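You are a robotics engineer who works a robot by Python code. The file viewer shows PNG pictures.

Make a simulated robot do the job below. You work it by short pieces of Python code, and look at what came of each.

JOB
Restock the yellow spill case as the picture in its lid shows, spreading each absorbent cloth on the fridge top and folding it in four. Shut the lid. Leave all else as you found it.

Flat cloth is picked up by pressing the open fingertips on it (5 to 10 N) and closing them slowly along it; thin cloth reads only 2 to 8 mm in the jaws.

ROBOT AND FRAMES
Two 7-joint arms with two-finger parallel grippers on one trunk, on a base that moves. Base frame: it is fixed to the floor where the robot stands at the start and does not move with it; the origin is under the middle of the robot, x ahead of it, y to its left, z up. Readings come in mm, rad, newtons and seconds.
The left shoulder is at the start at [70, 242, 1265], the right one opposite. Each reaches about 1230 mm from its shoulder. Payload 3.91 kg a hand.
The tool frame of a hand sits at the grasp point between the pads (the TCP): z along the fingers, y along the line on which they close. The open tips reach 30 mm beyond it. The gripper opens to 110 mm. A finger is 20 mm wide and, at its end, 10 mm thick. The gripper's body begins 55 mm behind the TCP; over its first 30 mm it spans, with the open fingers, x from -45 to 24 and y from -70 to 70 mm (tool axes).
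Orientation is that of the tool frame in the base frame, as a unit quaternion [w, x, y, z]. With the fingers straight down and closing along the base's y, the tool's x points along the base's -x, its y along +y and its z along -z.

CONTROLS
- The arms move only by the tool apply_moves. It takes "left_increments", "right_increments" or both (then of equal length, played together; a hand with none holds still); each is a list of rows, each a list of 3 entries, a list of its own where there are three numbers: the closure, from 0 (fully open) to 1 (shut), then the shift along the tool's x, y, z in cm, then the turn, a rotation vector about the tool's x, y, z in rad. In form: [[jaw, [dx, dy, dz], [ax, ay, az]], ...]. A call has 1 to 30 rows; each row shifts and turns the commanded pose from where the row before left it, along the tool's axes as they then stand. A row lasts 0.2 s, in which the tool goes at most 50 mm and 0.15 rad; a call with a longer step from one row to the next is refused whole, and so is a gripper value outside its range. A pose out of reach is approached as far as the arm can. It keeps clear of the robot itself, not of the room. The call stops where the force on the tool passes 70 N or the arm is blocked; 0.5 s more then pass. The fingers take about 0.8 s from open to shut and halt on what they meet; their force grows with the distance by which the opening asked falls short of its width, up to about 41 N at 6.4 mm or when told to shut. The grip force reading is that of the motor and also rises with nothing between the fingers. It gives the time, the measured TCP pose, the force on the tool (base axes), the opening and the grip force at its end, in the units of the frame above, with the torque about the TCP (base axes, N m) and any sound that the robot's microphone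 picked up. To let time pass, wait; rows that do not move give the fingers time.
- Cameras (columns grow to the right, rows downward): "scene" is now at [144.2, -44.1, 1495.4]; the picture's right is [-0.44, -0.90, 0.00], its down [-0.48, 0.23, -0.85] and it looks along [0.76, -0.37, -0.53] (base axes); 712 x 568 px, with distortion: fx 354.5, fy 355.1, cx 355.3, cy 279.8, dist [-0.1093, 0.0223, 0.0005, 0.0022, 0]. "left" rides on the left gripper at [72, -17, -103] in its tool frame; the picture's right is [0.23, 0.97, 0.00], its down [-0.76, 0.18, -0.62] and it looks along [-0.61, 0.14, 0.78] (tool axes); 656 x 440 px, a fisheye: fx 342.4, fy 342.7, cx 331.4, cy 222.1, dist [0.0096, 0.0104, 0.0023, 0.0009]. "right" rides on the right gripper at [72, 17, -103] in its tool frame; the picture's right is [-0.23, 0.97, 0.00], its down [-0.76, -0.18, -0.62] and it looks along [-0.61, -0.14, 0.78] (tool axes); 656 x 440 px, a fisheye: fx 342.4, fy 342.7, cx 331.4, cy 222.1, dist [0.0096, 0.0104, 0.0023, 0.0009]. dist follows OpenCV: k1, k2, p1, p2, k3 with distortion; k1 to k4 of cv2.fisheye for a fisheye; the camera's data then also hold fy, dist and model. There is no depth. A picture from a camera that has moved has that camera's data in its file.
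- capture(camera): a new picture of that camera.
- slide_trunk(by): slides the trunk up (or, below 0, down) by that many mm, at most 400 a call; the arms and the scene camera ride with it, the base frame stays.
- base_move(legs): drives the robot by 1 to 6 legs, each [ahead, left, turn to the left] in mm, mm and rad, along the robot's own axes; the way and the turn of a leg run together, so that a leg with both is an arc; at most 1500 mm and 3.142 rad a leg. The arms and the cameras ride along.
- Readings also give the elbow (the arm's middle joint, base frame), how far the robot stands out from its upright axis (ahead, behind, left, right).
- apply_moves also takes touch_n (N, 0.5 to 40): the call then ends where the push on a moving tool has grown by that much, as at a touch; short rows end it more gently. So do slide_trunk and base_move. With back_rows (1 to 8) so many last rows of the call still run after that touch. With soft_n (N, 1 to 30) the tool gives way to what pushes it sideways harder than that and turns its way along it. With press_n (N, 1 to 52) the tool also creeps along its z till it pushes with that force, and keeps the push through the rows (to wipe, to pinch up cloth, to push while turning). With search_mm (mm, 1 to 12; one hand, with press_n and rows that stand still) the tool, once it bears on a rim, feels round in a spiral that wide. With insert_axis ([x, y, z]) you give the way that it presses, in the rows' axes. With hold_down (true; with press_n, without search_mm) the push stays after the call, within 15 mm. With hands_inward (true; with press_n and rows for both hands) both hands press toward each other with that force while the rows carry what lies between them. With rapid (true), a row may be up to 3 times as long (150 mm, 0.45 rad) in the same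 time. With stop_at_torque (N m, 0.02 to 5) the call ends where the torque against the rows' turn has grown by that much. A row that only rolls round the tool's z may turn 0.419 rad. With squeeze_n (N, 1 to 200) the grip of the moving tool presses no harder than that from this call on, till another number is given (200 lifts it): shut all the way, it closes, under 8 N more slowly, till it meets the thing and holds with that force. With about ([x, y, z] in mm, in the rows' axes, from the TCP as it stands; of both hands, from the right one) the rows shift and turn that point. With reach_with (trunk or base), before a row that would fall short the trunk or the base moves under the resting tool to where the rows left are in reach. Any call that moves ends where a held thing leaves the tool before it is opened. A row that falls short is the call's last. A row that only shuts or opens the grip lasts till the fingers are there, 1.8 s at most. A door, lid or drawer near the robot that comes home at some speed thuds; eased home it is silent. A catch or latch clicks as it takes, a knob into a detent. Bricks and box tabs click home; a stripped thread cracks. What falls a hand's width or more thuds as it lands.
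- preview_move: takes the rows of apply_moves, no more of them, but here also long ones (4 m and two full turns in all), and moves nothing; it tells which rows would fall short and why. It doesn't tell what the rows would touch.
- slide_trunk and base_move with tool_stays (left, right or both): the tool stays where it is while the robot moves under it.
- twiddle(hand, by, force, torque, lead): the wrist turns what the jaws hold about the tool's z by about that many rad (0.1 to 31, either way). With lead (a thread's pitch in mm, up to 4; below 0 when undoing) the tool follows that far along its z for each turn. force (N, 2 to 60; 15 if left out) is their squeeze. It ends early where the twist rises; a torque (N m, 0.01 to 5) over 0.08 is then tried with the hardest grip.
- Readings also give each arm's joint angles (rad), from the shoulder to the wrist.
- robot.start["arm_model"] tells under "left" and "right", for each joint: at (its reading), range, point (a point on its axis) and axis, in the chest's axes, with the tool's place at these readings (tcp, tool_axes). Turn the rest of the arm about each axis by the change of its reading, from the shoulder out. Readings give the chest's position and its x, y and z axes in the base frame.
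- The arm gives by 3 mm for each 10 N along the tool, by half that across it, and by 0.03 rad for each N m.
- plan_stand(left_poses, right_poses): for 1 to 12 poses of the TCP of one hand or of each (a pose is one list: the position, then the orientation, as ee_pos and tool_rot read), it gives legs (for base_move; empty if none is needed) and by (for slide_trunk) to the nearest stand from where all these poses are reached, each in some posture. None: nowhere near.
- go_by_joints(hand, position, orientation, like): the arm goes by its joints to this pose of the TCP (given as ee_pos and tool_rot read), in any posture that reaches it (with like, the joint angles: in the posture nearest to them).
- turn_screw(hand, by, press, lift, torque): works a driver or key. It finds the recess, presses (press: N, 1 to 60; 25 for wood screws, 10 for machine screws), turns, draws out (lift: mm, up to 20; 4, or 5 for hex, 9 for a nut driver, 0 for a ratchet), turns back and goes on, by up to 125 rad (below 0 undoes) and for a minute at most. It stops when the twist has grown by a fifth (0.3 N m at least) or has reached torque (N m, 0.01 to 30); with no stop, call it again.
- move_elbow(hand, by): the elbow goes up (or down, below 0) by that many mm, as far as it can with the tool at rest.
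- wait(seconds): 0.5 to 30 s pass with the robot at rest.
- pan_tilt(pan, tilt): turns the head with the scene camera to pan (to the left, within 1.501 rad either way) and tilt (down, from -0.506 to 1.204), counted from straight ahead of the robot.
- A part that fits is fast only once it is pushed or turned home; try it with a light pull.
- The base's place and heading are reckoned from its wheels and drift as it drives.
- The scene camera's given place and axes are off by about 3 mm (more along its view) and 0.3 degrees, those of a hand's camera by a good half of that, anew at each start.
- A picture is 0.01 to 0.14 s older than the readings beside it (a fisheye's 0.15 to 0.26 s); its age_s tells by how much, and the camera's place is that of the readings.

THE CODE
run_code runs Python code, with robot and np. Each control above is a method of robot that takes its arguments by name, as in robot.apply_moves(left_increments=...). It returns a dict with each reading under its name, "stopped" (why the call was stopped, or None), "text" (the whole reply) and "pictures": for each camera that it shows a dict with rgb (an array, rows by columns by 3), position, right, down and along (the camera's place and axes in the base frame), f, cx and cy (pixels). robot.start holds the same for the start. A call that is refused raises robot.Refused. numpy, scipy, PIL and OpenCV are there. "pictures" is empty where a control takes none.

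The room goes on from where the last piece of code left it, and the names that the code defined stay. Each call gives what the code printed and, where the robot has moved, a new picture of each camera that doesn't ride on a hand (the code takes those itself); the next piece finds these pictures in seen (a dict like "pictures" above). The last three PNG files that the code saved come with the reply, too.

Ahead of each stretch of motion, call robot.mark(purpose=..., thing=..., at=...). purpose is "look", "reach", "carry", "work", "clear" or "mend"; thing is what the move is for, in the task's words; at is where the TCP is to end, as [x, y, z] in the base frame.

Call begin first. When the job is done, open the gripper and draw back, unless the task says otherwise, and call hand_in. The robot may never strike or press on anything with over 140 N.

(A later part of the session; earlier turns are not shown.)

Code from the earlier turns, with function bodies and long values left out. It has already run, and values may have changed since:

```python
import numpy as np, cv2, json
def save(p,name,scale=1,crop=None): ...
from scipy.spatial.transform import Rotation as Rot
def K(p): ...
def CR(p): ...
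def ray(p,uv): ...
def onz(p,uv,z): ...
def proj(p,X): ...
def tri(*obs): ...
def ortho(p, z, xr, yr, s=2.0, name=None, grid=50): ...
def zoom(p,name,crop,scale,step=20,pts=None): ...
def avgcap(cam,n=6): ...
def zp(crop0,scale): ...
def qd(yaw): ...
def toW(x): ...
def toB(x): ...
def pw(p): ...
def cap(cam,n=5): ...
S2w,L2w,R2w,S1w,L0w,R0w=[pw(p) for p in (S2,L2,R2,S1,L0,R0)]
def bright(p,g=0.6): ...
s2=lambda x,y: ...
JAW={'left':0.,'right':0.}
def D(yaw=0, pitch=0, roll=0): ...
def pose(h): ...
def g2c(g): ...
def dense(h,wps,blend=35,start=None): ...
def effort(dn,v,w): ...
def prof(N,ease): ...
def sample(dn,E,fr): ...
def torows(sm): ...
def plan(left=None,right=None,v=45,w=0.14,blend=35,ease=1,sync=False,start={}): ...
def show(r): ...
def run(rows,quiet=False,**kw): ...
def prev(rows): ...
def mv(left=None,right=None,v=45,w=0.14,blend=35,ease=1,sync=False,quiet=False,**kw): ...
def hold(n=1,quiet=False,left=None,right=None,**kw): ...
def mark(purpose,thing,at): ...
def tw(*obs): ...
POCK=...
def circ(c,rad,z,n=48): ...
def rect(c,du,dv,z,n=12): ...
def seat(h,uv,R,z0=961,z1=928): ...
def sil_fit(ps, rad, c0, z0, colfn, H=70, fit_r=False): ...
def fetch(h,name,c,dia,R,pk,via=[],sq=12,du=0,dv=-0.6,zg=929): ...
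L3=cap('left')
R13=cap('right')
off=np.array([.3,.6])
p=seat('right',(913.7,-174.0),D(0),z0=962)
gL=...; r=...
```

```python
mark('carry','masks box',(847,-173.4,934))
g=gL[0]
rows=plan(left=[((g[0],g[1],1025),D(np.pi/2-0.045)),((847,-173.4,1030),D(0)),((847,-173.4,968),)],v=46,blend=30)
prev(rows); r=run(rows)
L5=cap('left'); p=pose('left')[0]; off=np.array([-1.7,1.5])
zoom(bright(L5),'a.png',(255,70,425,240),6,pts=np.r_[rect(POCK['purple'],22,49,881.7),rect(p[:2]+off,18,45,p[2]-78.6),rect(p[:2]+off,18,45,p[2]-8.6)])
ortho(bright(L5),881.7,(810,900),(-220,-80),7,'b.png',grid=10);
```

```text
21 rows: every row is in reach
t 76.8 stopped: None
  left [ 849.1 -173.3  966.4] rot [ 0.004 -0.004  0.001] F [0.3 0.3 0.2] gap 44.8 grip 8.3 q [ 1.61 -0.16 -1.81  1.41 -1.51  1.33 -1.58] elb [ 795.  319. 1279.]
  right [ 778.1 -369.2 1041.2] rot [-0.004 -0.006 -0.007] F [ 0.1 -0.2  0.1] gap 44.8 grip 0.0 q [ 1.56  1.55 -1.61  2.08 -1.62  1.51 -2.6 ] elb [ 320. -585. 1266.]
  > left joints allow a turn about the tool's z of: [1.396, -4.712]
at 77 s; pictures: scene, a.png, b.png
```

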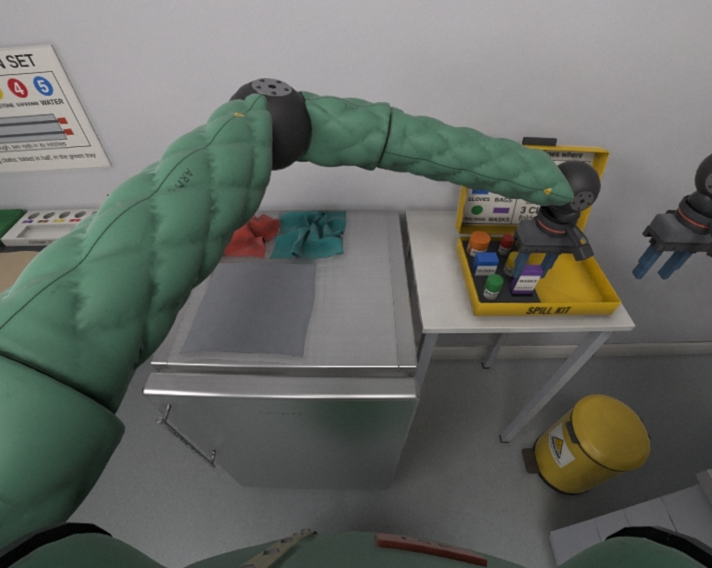

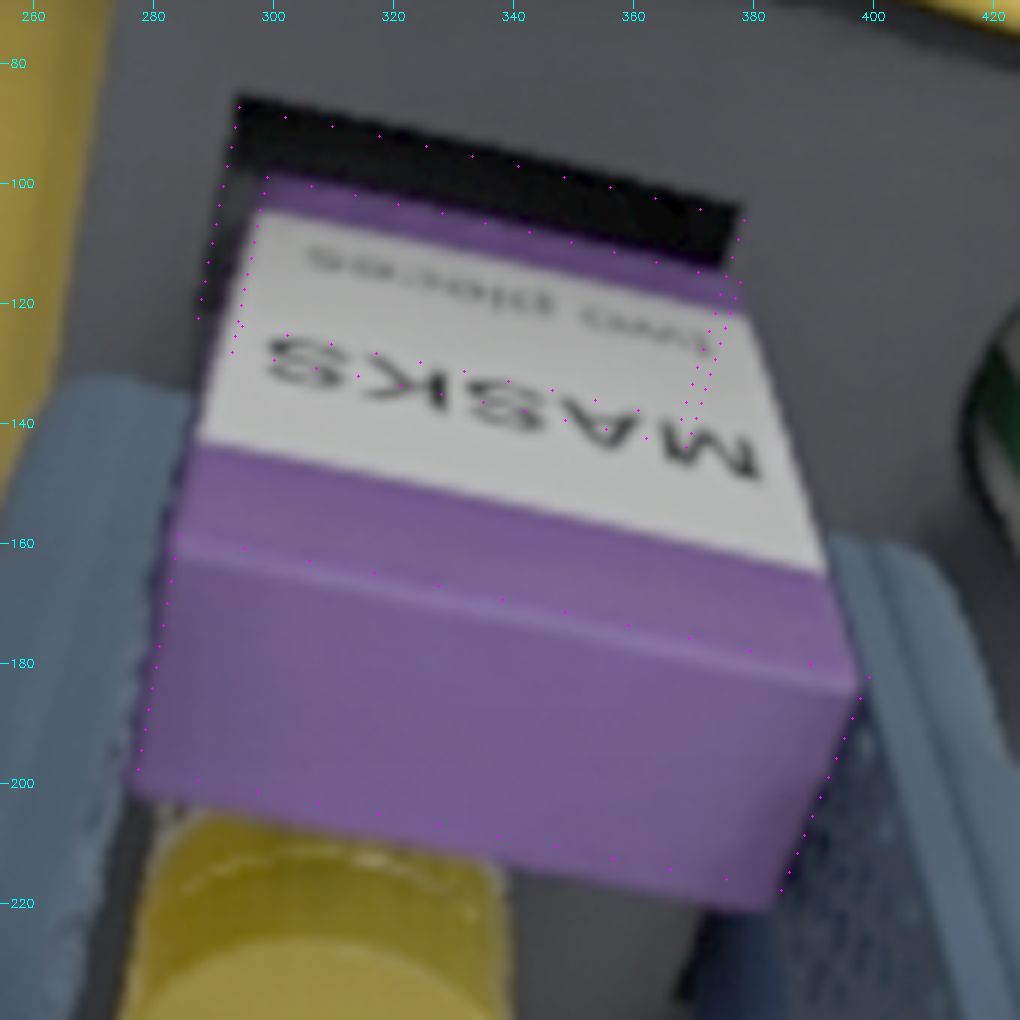

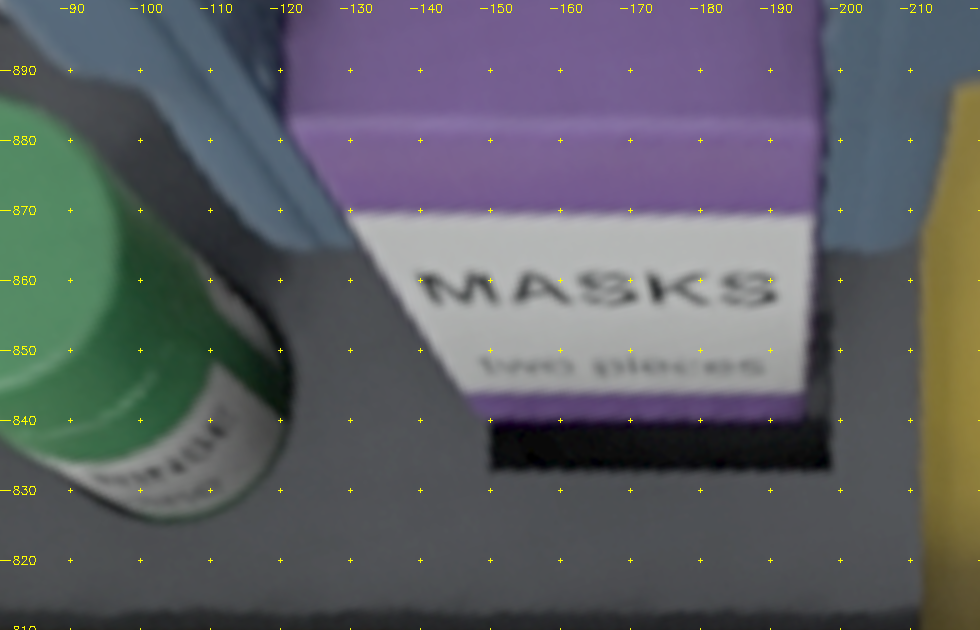

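```python
r=mv(left=[((846.1,-175.4,963.5),D(0))],v=5,ease=0,quiet=True); print(pose('left')[0])
p=seat('left',(846.1,-175.4),D(0),z0=960)
L6=cap('left')
ortho(bright(L6),881.7,(800,900),(-220,-80),7,'b.png',grid=10);
S3=cap('scene')
```

```text
[ 845.91664553 -175.60250229  963.6       ]
t 79.5 stopped: stopped in row 8 (left hand): the force on the tool changed by as much as was asked; the commanded pose now lies on the row's line, as far along as the tool got
  left [ 846.2 -175.4  934.2] rot [0.006 0.006 0.001] F [0. 0. 0.] gap 44.8 grip 8.9 q [ 1.57 -0.17 -1.83  1.39 -1.52  1.31 -1.58] elb [ 793.  314. 1259.]
  right [ 778.6 -370.2 1040.3] rot [-0.004 -0.006 -0.007] F [ 0.3 -0.4 -0.1] gap 44.8 grip 0.2 q [ 1.55  1.55 -1.61  2.08 -1.61  1.51 -2.6 ] elb [ 320. -585. 1266.]
  > left joints allow a turn about the tool's z of: [1.396, -4.538]
  > stopped in row 8 (left hand): the force on the tool changed by as much as was asked; the commanded pose now lies on the row's line, as far along as the tool got
at 80 s; pictures: scene, b.png
```

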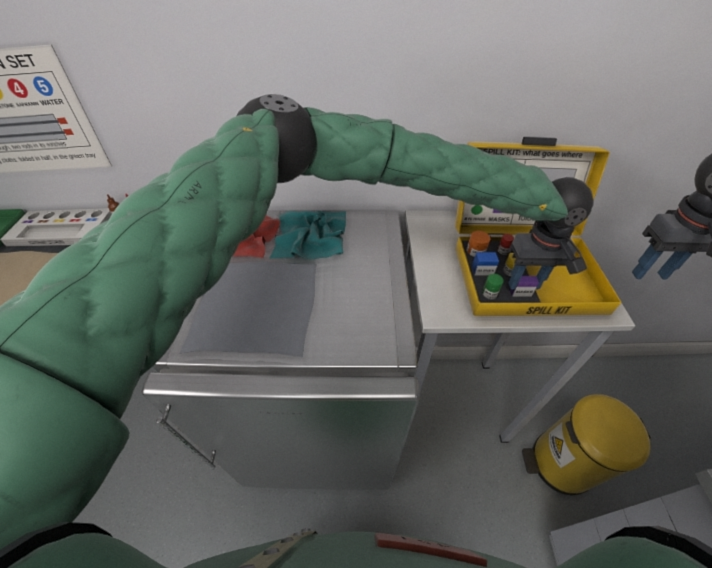

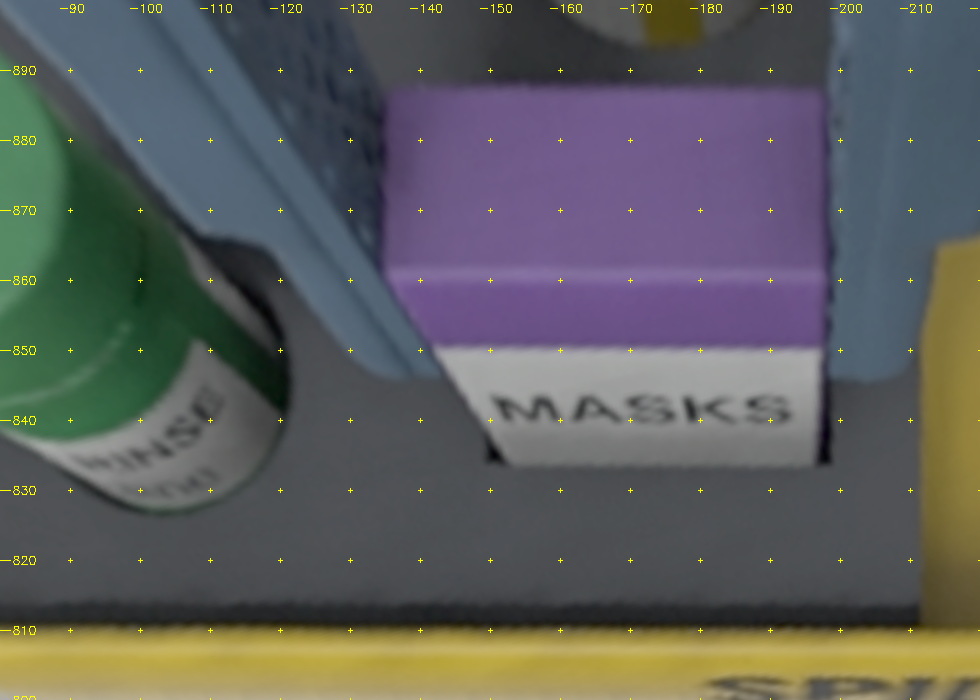

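```python
def stretch(im):
    g=im.astype(float); lo,hi=np.percentile(g,2),np.percentile(g,98); return np.clip((g-lo)/(hi-lo)*255,0,255).astype(np.uint8)
ortho(S3,851,(660,1220),(50,650),2,'a.png')
ortho(bright(L0w),851,(660,1220),(50,650),2,'b.png')
ortho(bright(L3),851,(660,1220),(50,650),2,'c.png');
```

```text
at 80 s; pictures: a.png, b.png, c.png
```

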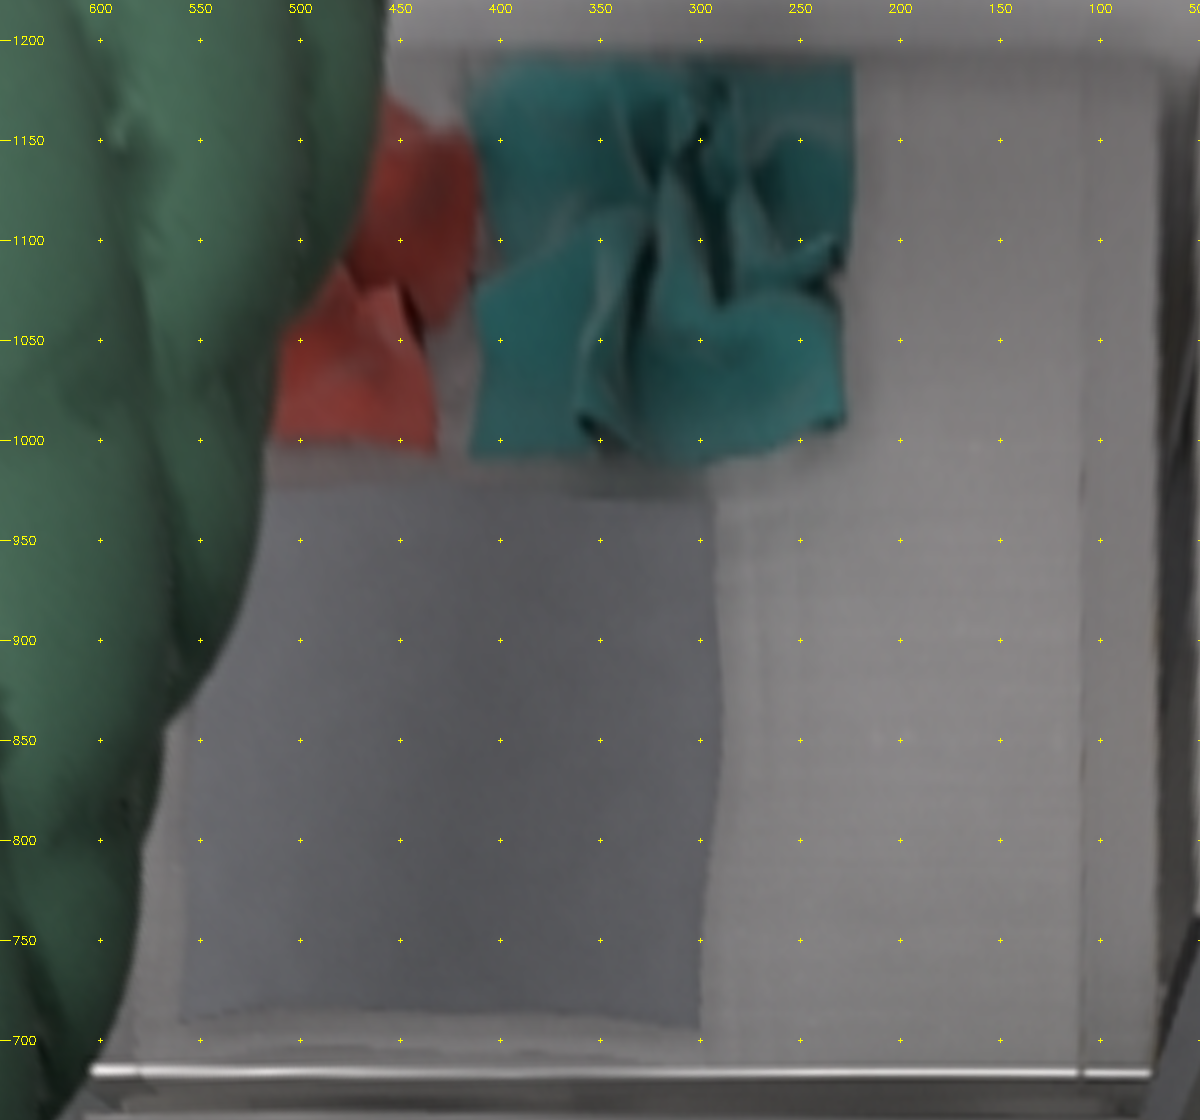

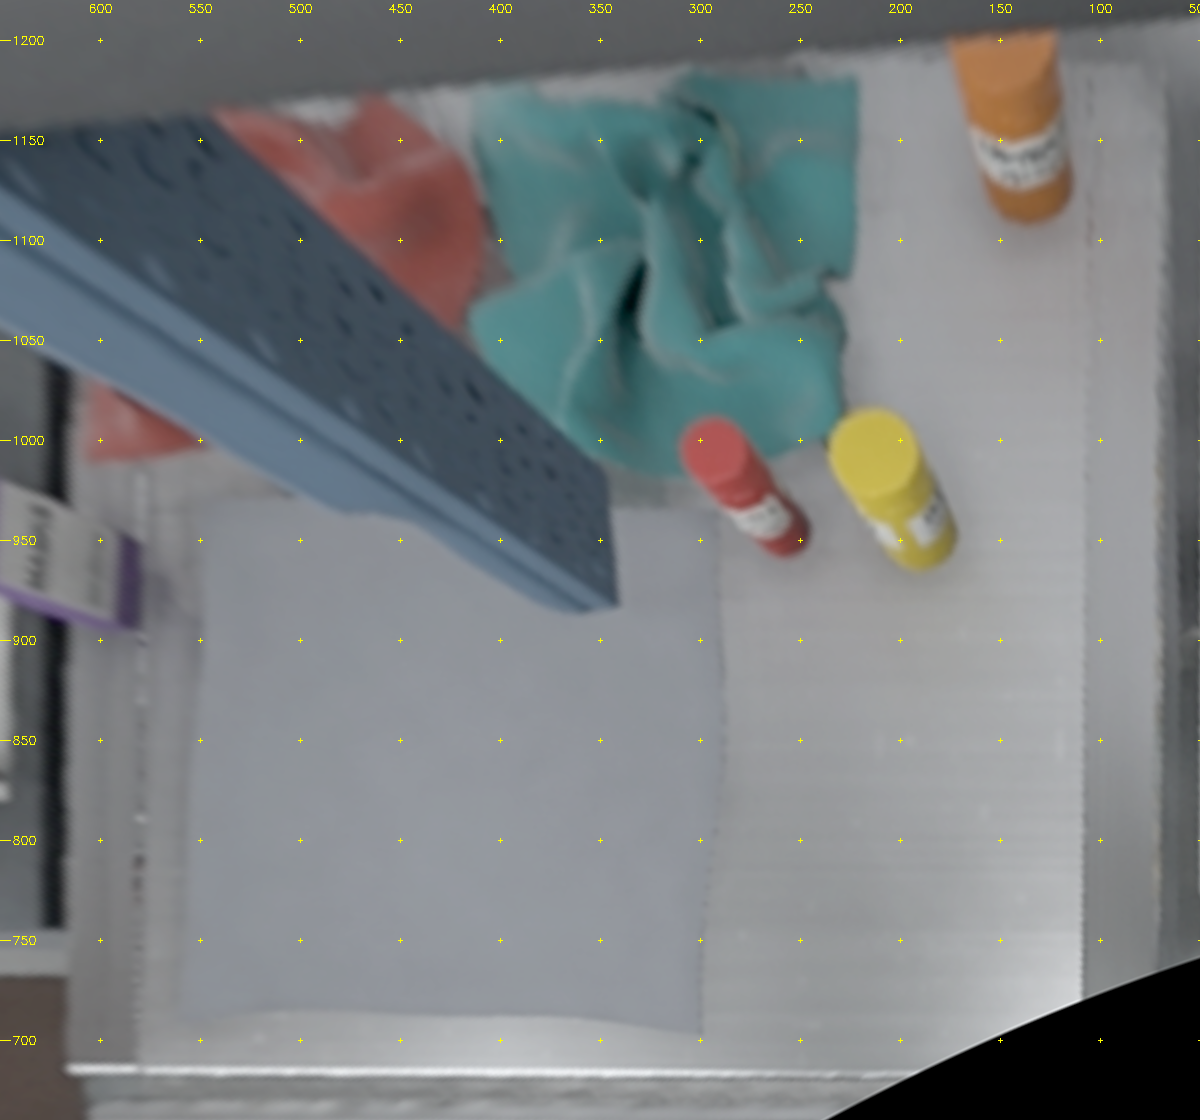

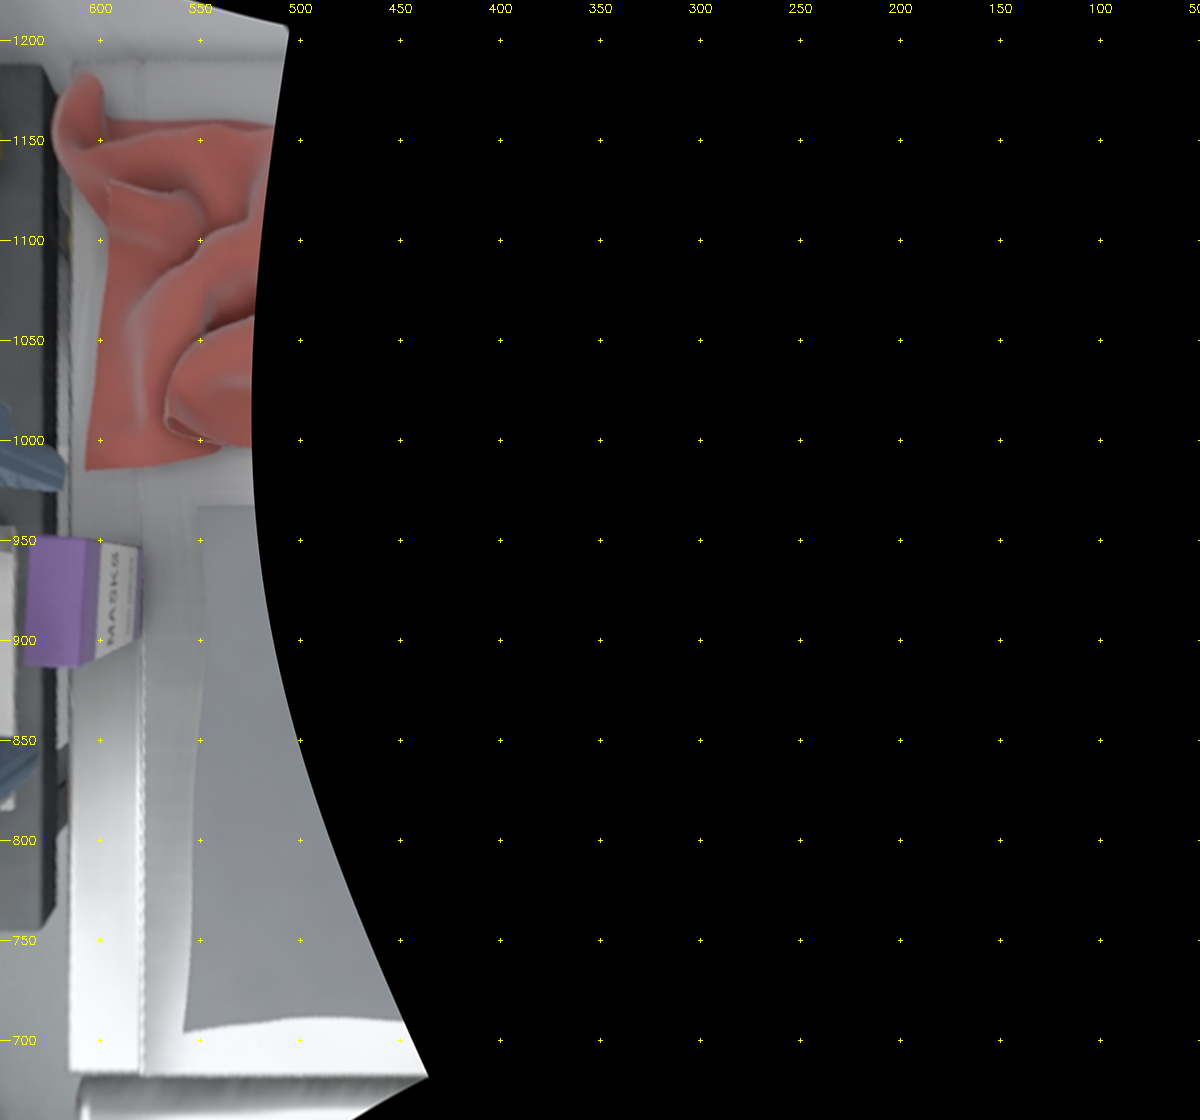

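```python
def delay(rows,h,n):
    rows[h]=[[JAW[h],[0,0,0],[0,0,0]]]*n+rows[h]
    N=max(len(x) for x in rows.values())
    for k in rows: rows[k]=rows[k]+[[rows[k][-1][0],[0,0,0],[0,0,0]]]*(N-len(rows[k]))
    return rows
def T(tip,R,gap=None): return (np.array(tip,float)-R.apply([0,0,30]),R,gap)
def tip(h):
    p,R=pose(h); return p+R.apply([0,0,30])
mark('clear','masks box',(846,-175,990))
hold(2,left=52,quiet=True)
p=pose('left')[0]
mark('reach','grey absorbent cloth',(727,429,950))
rl=plan(left=[((p[0],p[1],1005),D(0),52),((727,400,1010),D(-0.03),46),((727,429,950),)],v=46,blend=40)
rr=plan(right=[((900,-100,1040),D(0),46),((957,380,1010),D(-0.03),46),((957,422,950),)],v=46,blend=60)
rows=delay({**rl,**rr},'right',5)
prev(rows); r=run(rows)
La=cap('left'); Ra=cap('right'); Sa=cap('scene')
ortho(bright(La,.8),851,(660,900),(250,600),3,'a.png')
ortho(bright(Ra,.8),851,(860,1100),(250,600),3,'b.png');
```

```text
25 rows: every row is in reach
t 86.5 stopped: None
  left [728.2 429.3 946.4] rot [-0.004 -0.002 -0.033] F [-0.1  0.1  0.1] gap 45.8 grip 0.0 q [ 1.71  1.01 -2.04  2.36 -1.78  1.27 -1.82] elb [ 579.  883. 1296.]
  right [958.1 422.1 947.6] rot [ 0.     0.    -0.027] F [ 0.2 -0.1  0. ] gap 44.8 grip 0.1 q [ 1.45  0.1  -1.65  1.44 -1.69  1.46 -1.76] elb [ 806.  -59. 1202.]
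  > left joints allow a turn about the tool's z of: [1.222, -4.887]
  > right joints allow a turn about the tool's z of: [5.061, -1.222]
at 86 s; pictures: scene, a.png, b.png
```

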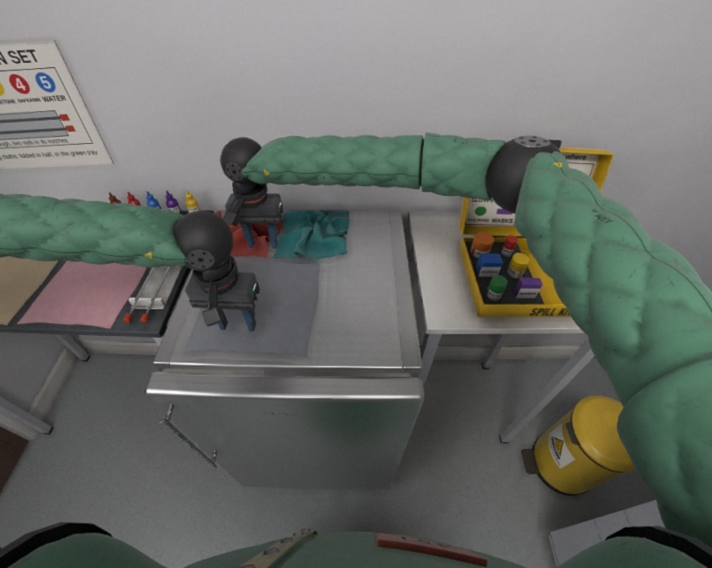

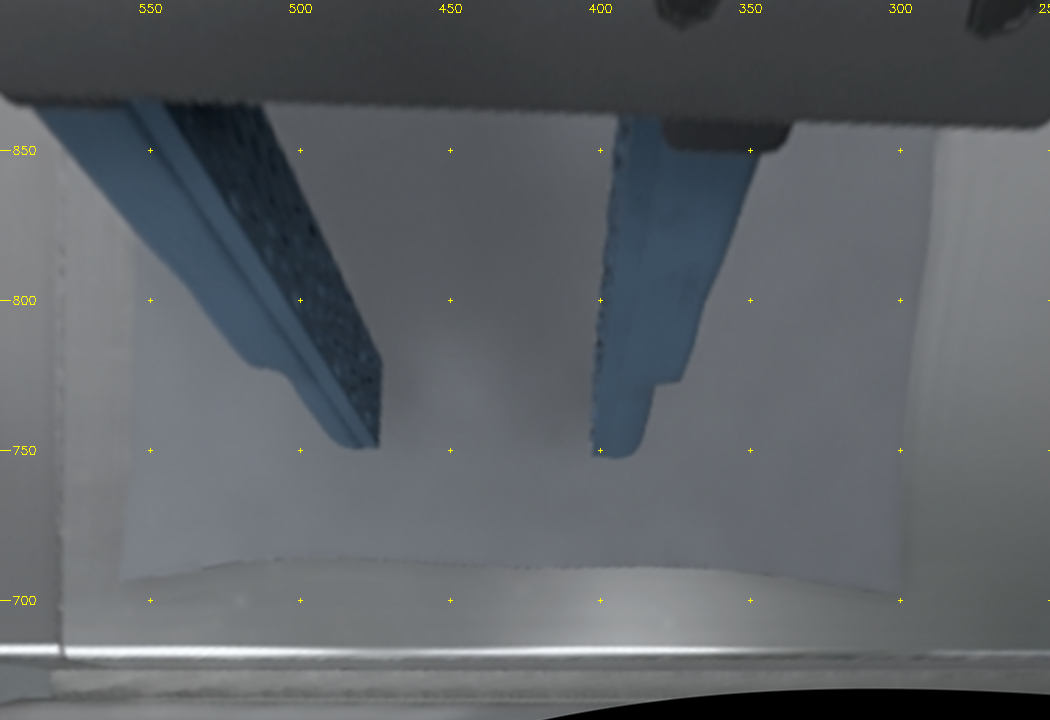

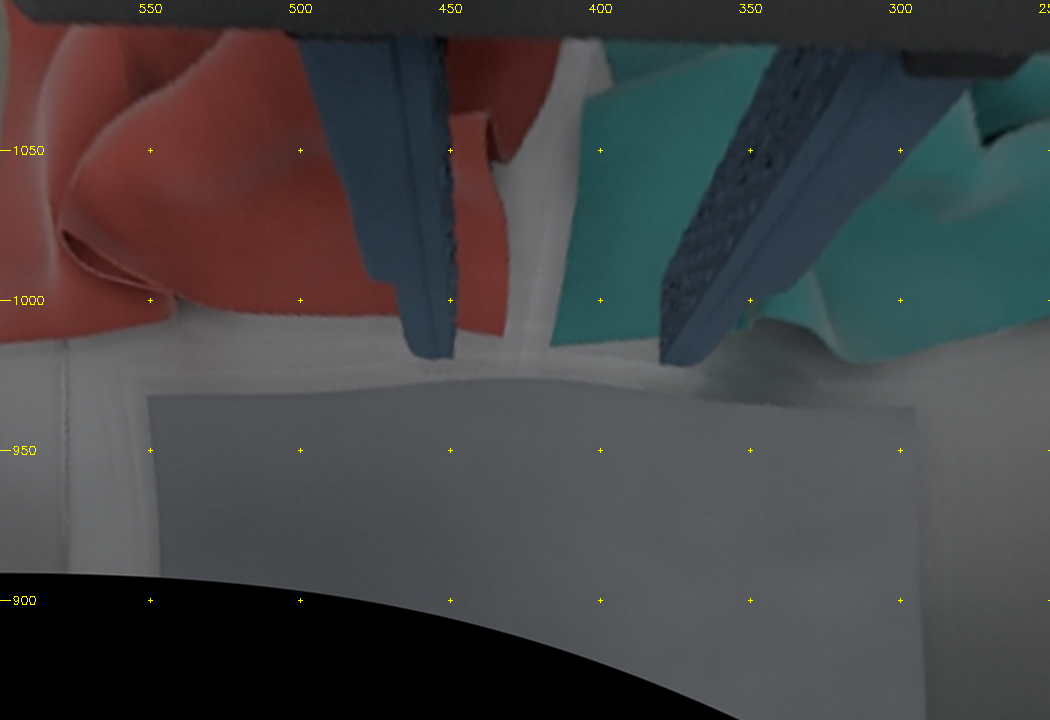

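```python
mark('reach','grey absorbent cloth',(728,428,882))
r=mv(left=[((728,428,885),D(-0.03),46)],right=[((956,422.4,885),D(-0.03),46)],v=25,quiet=True)
mark('work','grey absorbent cloth',(728,428,881))
r=hold(4,left=46,right=46,press_n=7,squeeze_n=200)
def pinch(hands,g0,n=10,press=7,g1=0):
    rows={h:[[g2c(g),[0,0,0],[0,0,0]] for g in np.linspace(g0,g1,n+1)[1:]]+[[g2c(g1),[0,0,0],[0,0,0]]] for h in hands}
    return run(rows,press_n=press)
r=pinch(['left','right'],46)
La=cap('left'); Ra=cap('right'); Sa=cap('scene')
save(bright(La,.8),'a.png',2); save(bright(Ra,.7),'b.png',2); zoom(Sa,'c.png',(150,190,400,390),4)
```

```text
t 89.2 stopped: None
  left [727.8 428.3 881.6] rot [-0.002 -0.002 -0.027] F [0.1 0.8 6.9] gap 45.8 grip 0.1 q [ 1.62  0.98 -2.09  2.31 -1.89  1.21 -1.79] elb [ 594.  872. 1266.]
  right [955.5 422.2 881.8] rot [ 0.     0.    -0.035] F [ 0.1 -1.3  8.3] gap 44.8 grip 0.0 q [ 1.39  0.09 -1.69  1.4  -1.74  1.4  -1.76] elb [ 800.  -53. 1166.]
  > left joints allow a turn about the tool's z of: [1.222, -4.887]
  > right joints allow a turn about the tool's z of: [4.887, -1.222]
t 93.7 stopped: None
  left [727.9 427.7 881.6] rot [-0.006 -0.004 -0.025] F [-0.5  0.1  7.4] gap 2.2 grip 41.1 q [ 1.62  0.98 -2.08  2.31 -1.89  1.2  -1.78] elb [ 594.  872. 1265.]
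  right [955.5 422.7 881.8] rot [ 0.002 -0.004 -0.029] F [-0.  -0.6  5.4] gap 2.2 grip 41.3 q [ 1.39  0.09 -1.69  1.41 -1.74  1.4  -1.76] elb [ 800.  -53. 1166.]
  > left joints allow a turn about the tool's z of: [1.222, -4.887]
  > right joints allow a turn about the tool's z of: [4.887, -1.222]
at 94 s; pictures: scene, a.png, b.png, c.png
```

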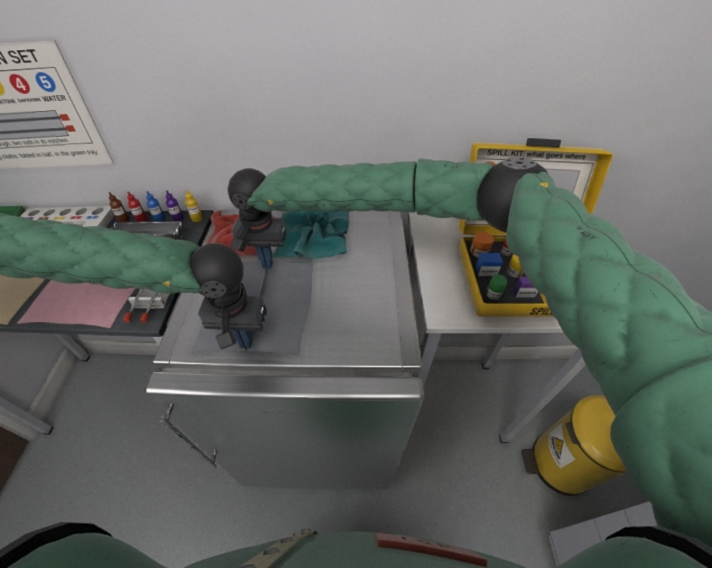

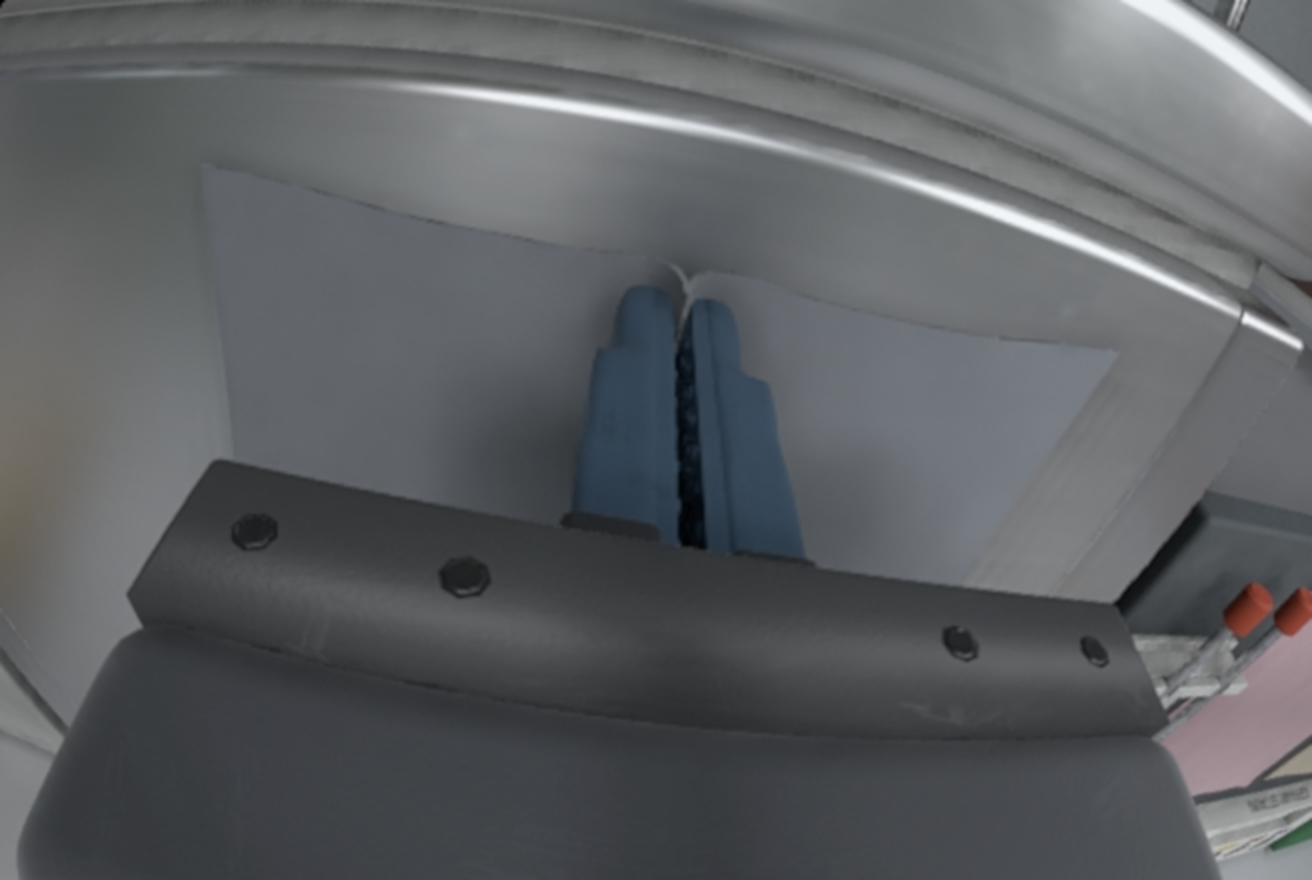

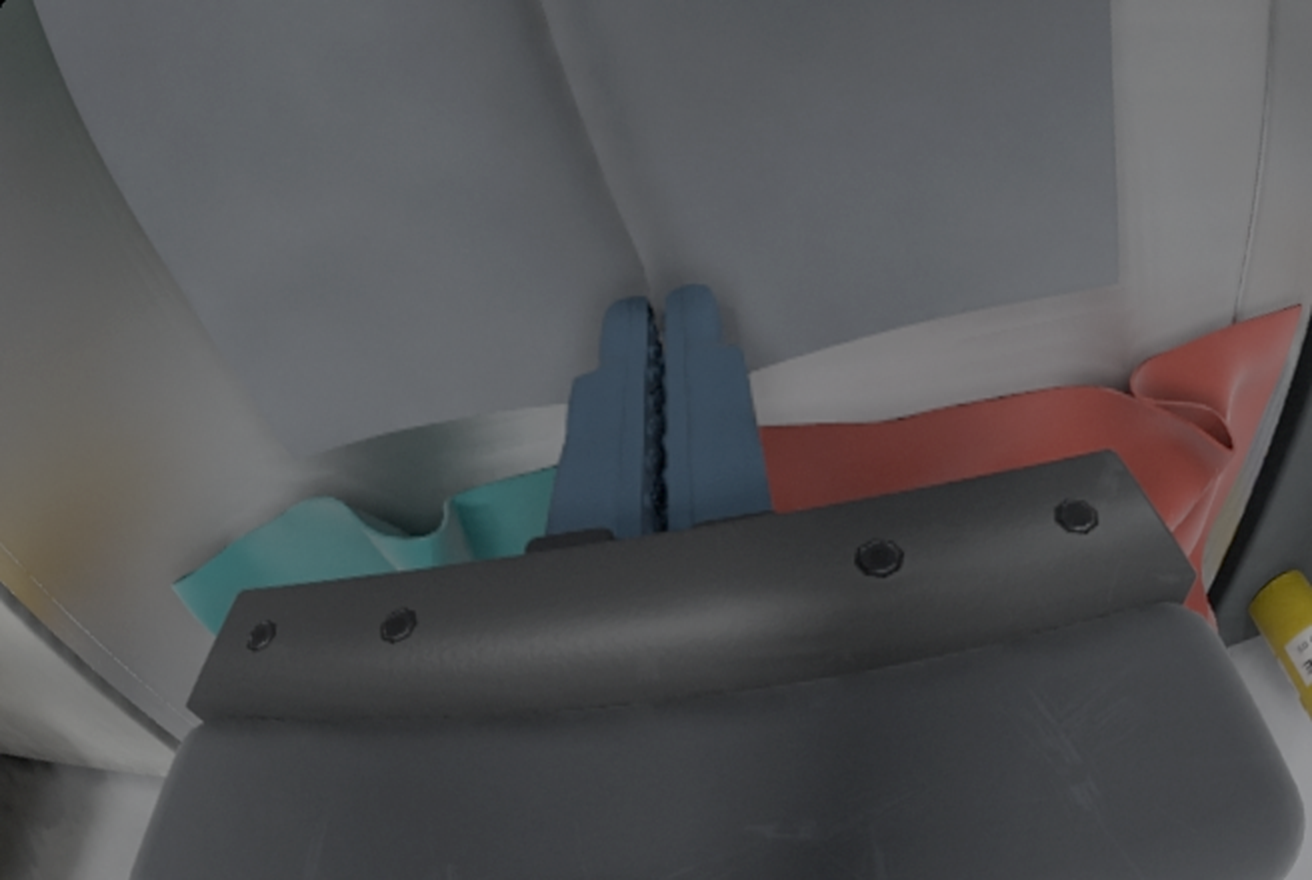

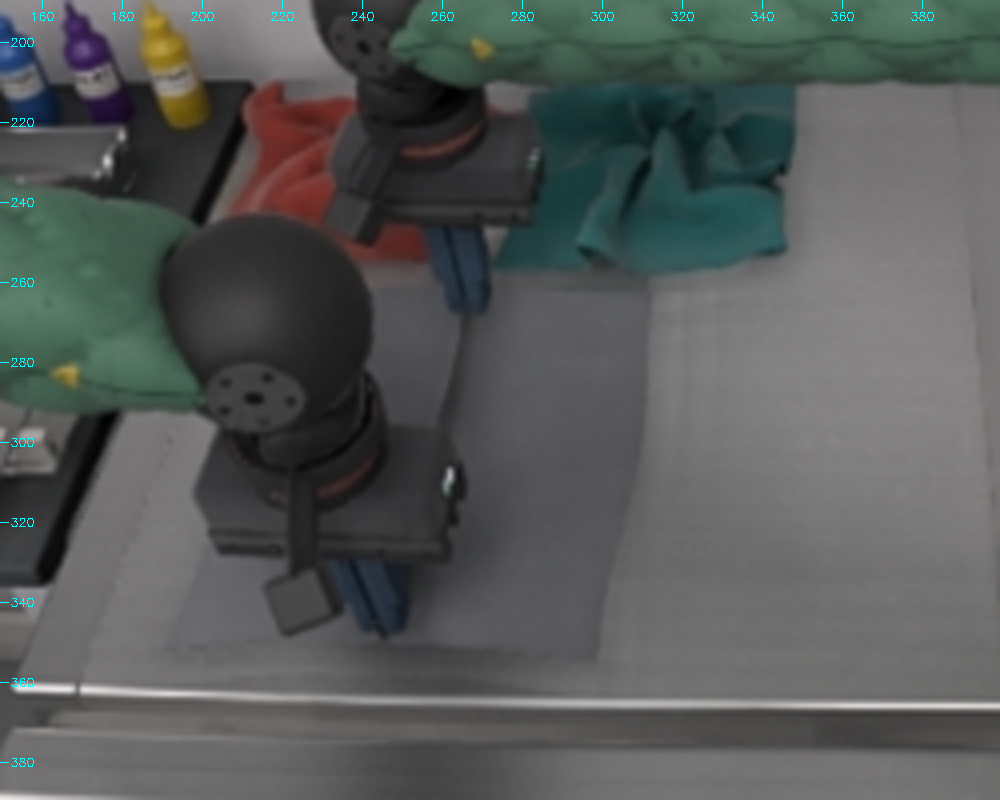

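```python
ortho(bright(La,.8),851,(660,900),(250,600),3,'c.png')
mark('work','grey absorbent cloth, first fold',(728,428,1010))
r=mv(left=[((728,427.7,1010),D(-0.03),0)],right=[((955.5,422.7,1010),D(-0.03),0)],v=22,ease=2,sync=True)
La=cap('left'); Ra=cap('right'); Sa=cap('scene')
save(bright(La,.8),'a.png',2); save(bright(Ra,.7),'b.png',2)
```

```text
t 95.8 stopped: None
  left [ 728.   427.8 1007.2] rot [-0.     0.004 -0.033] F [ 0.1  0.4 -0.2] gap 2.2 grip 41.1 q [ 1.8   1.03 -1.99  2.38 -1.66  1.34 -1.83] elb [ 569.  887. 1323.]
  right [ 955.5  422.7 1007.1] rot [-0.     0.006 -0.029] F [ 0.  -0.4 -0.2] gap 2.2 grip 41.2 q [ 1.51  0.1  -1.61  1.47 -1.63  1.52 -1.74] elb [ 809.  -63. 1233.]
  > left joints allow a turn about the tool's z of: [1.047, -4.887]
  > right joints allow a turn about the tool's z of: [4.712, -1.222]
at 97 s; pictures: scene, c.png, a.png, b.png
```

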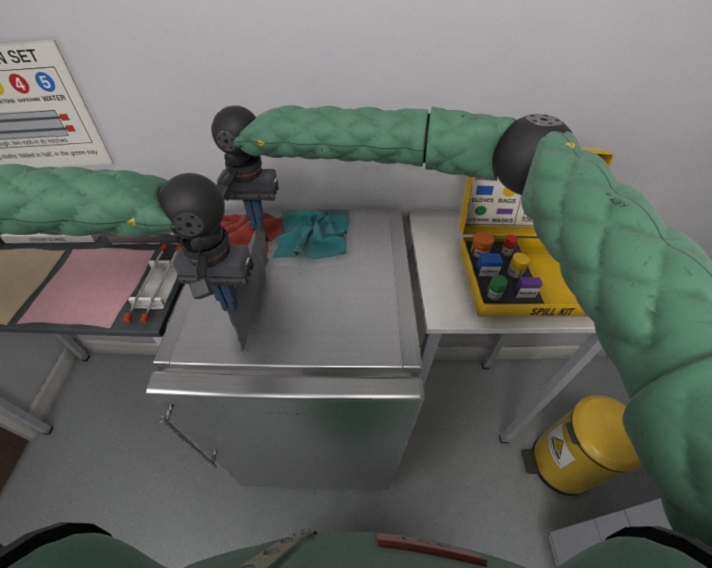

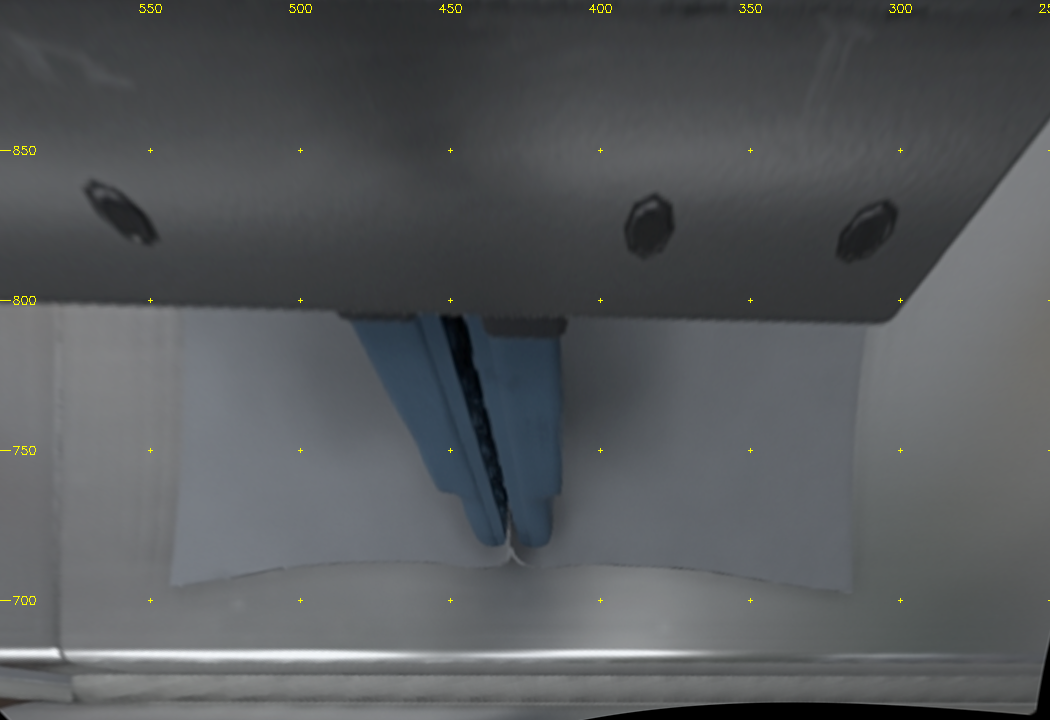

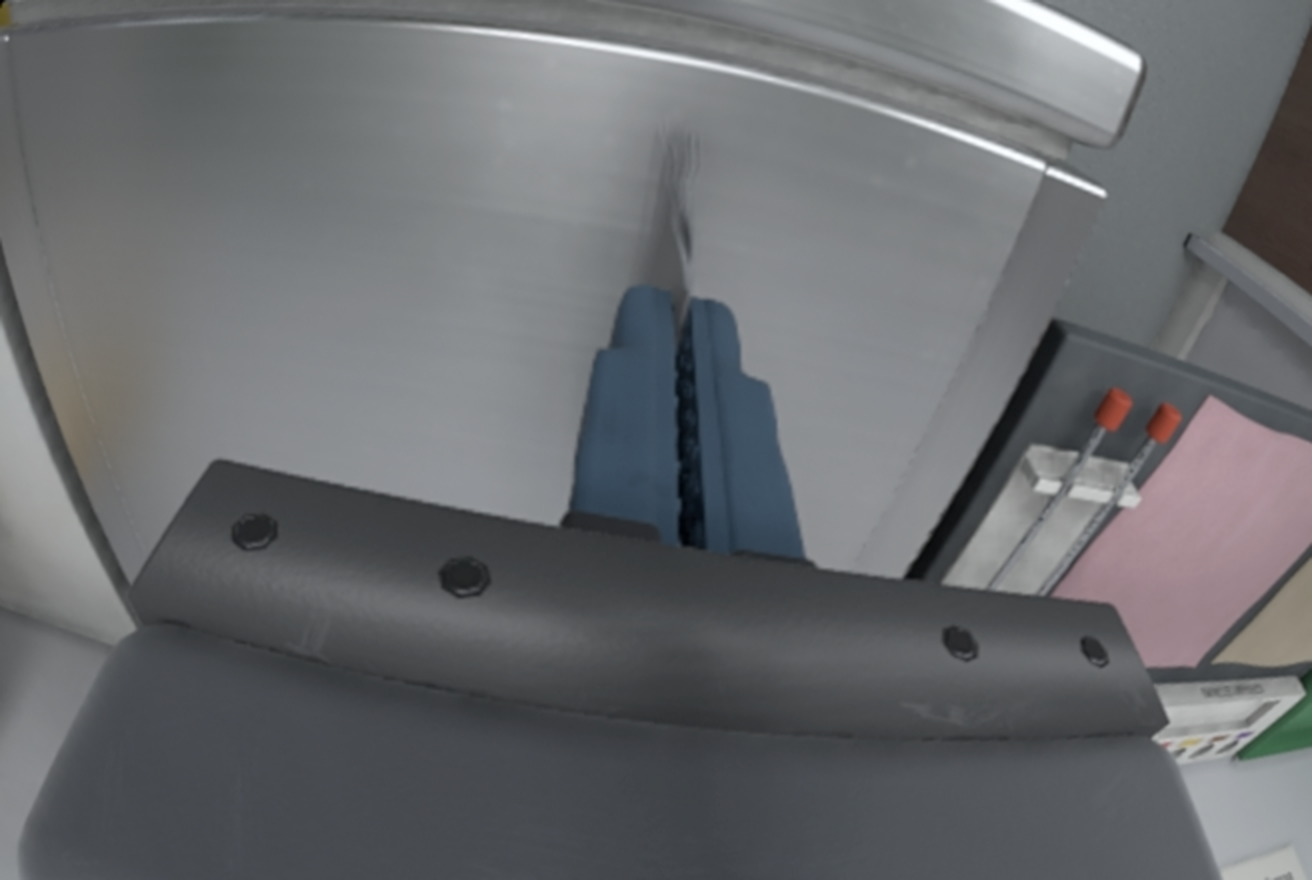

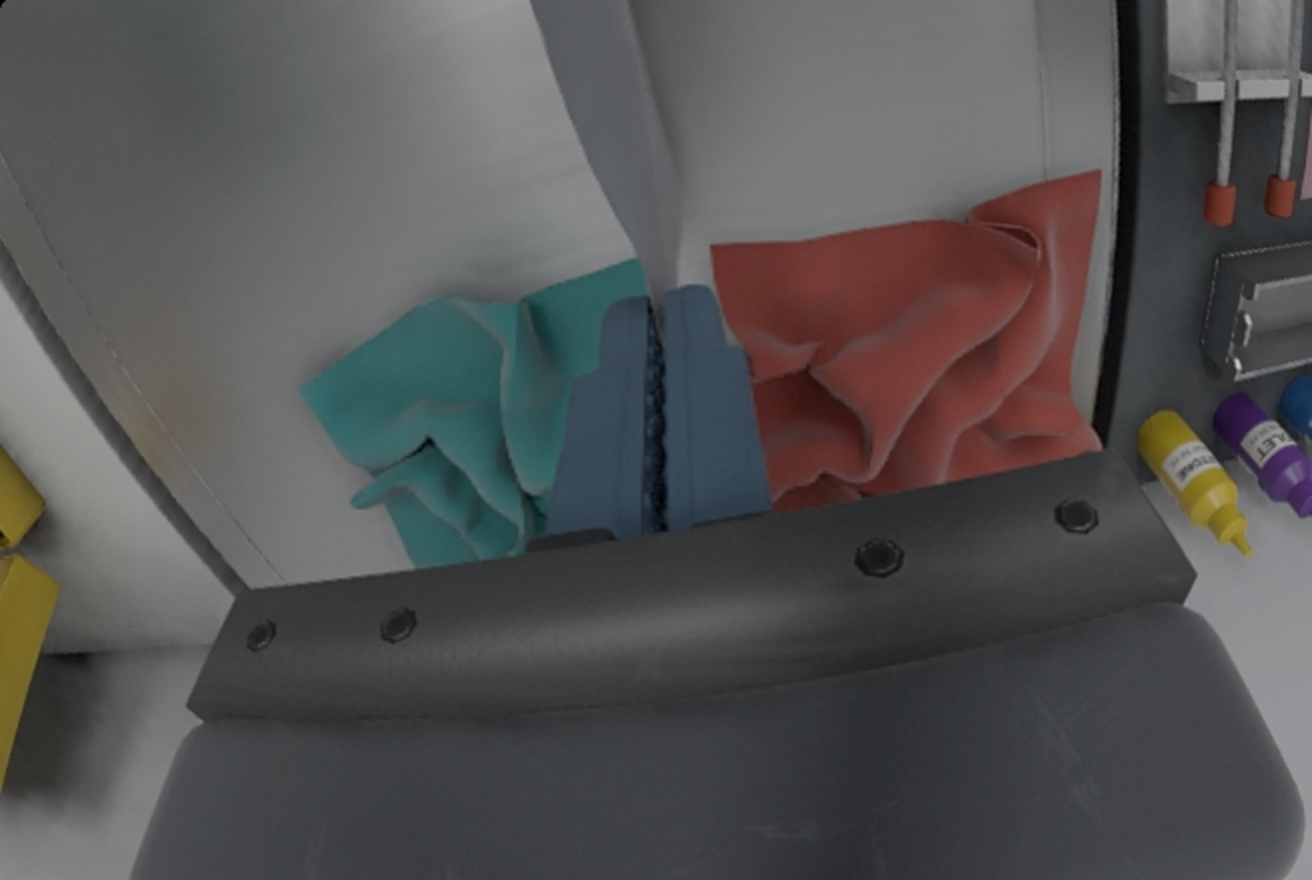

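```python
def laypath(t0,yaw,dv=-1,L=138,tilt=0.6):
    pts=[(22,108,.1),(72,74,.4),(L-22,34,.8),(L,11,1)]
    dirv=Rot.from_euler('z',yaw).apply([0,dv,0])
    return [T(np.r_[(t0+dirv*s)[:2],850+h],Rot.from_euler('z',yaw)*D(0,0,-dv*tilt*f)) for s,h,f in pts]
tl,tr=tip('left'),tip('right')
mark('work','grey absorbent cloth, first fold',(724,275,886))
rows=plan(left=laypath(tl,-0.025),right=laypath(tr,-0.025),v=18,w=0.1,ease=2,sync=True)
prev(rows); r=run(rows)
La=cap('left'); Ra=cap('right'); Sa=cap('scene')
save(bright(La,.8),'a.png',2); save(bright(Ra,.7),'b.png',2); zoom(Sa,'c.png',(200,190,450,390),4)
```

```text
13 rows: every row is in reach
t 100.6 stopped: None
  left [724.  272.8 884.9] rot [ 0.604 -0.01  -0.022] F [0.2 0.2 0.3] gap 2.2 grip 41.1 q [ 1.63  0.36 -2.12  2.14 -1.7   1.69 -1.36] elb [ 784.  601. 1282.]
  right [951.3 268.  886.4] rot [ 0.6  -0.01 -0.03] F [ 0.  -0.2 -0.2] gap 2.2 grip 41.3 q [ 1.19  0.54 -1.48  1.73 -1.68  0.96 -2.  ] elb [ 720. -288. 1091.]
  > left joints allow a turn about the tool's z of: [1.571, -4.363]
  > right joints allow a turn about the tool's z of: [5.061, -0.873]
at 101 s; pictures: scene, a.png, b.png, c.png
```

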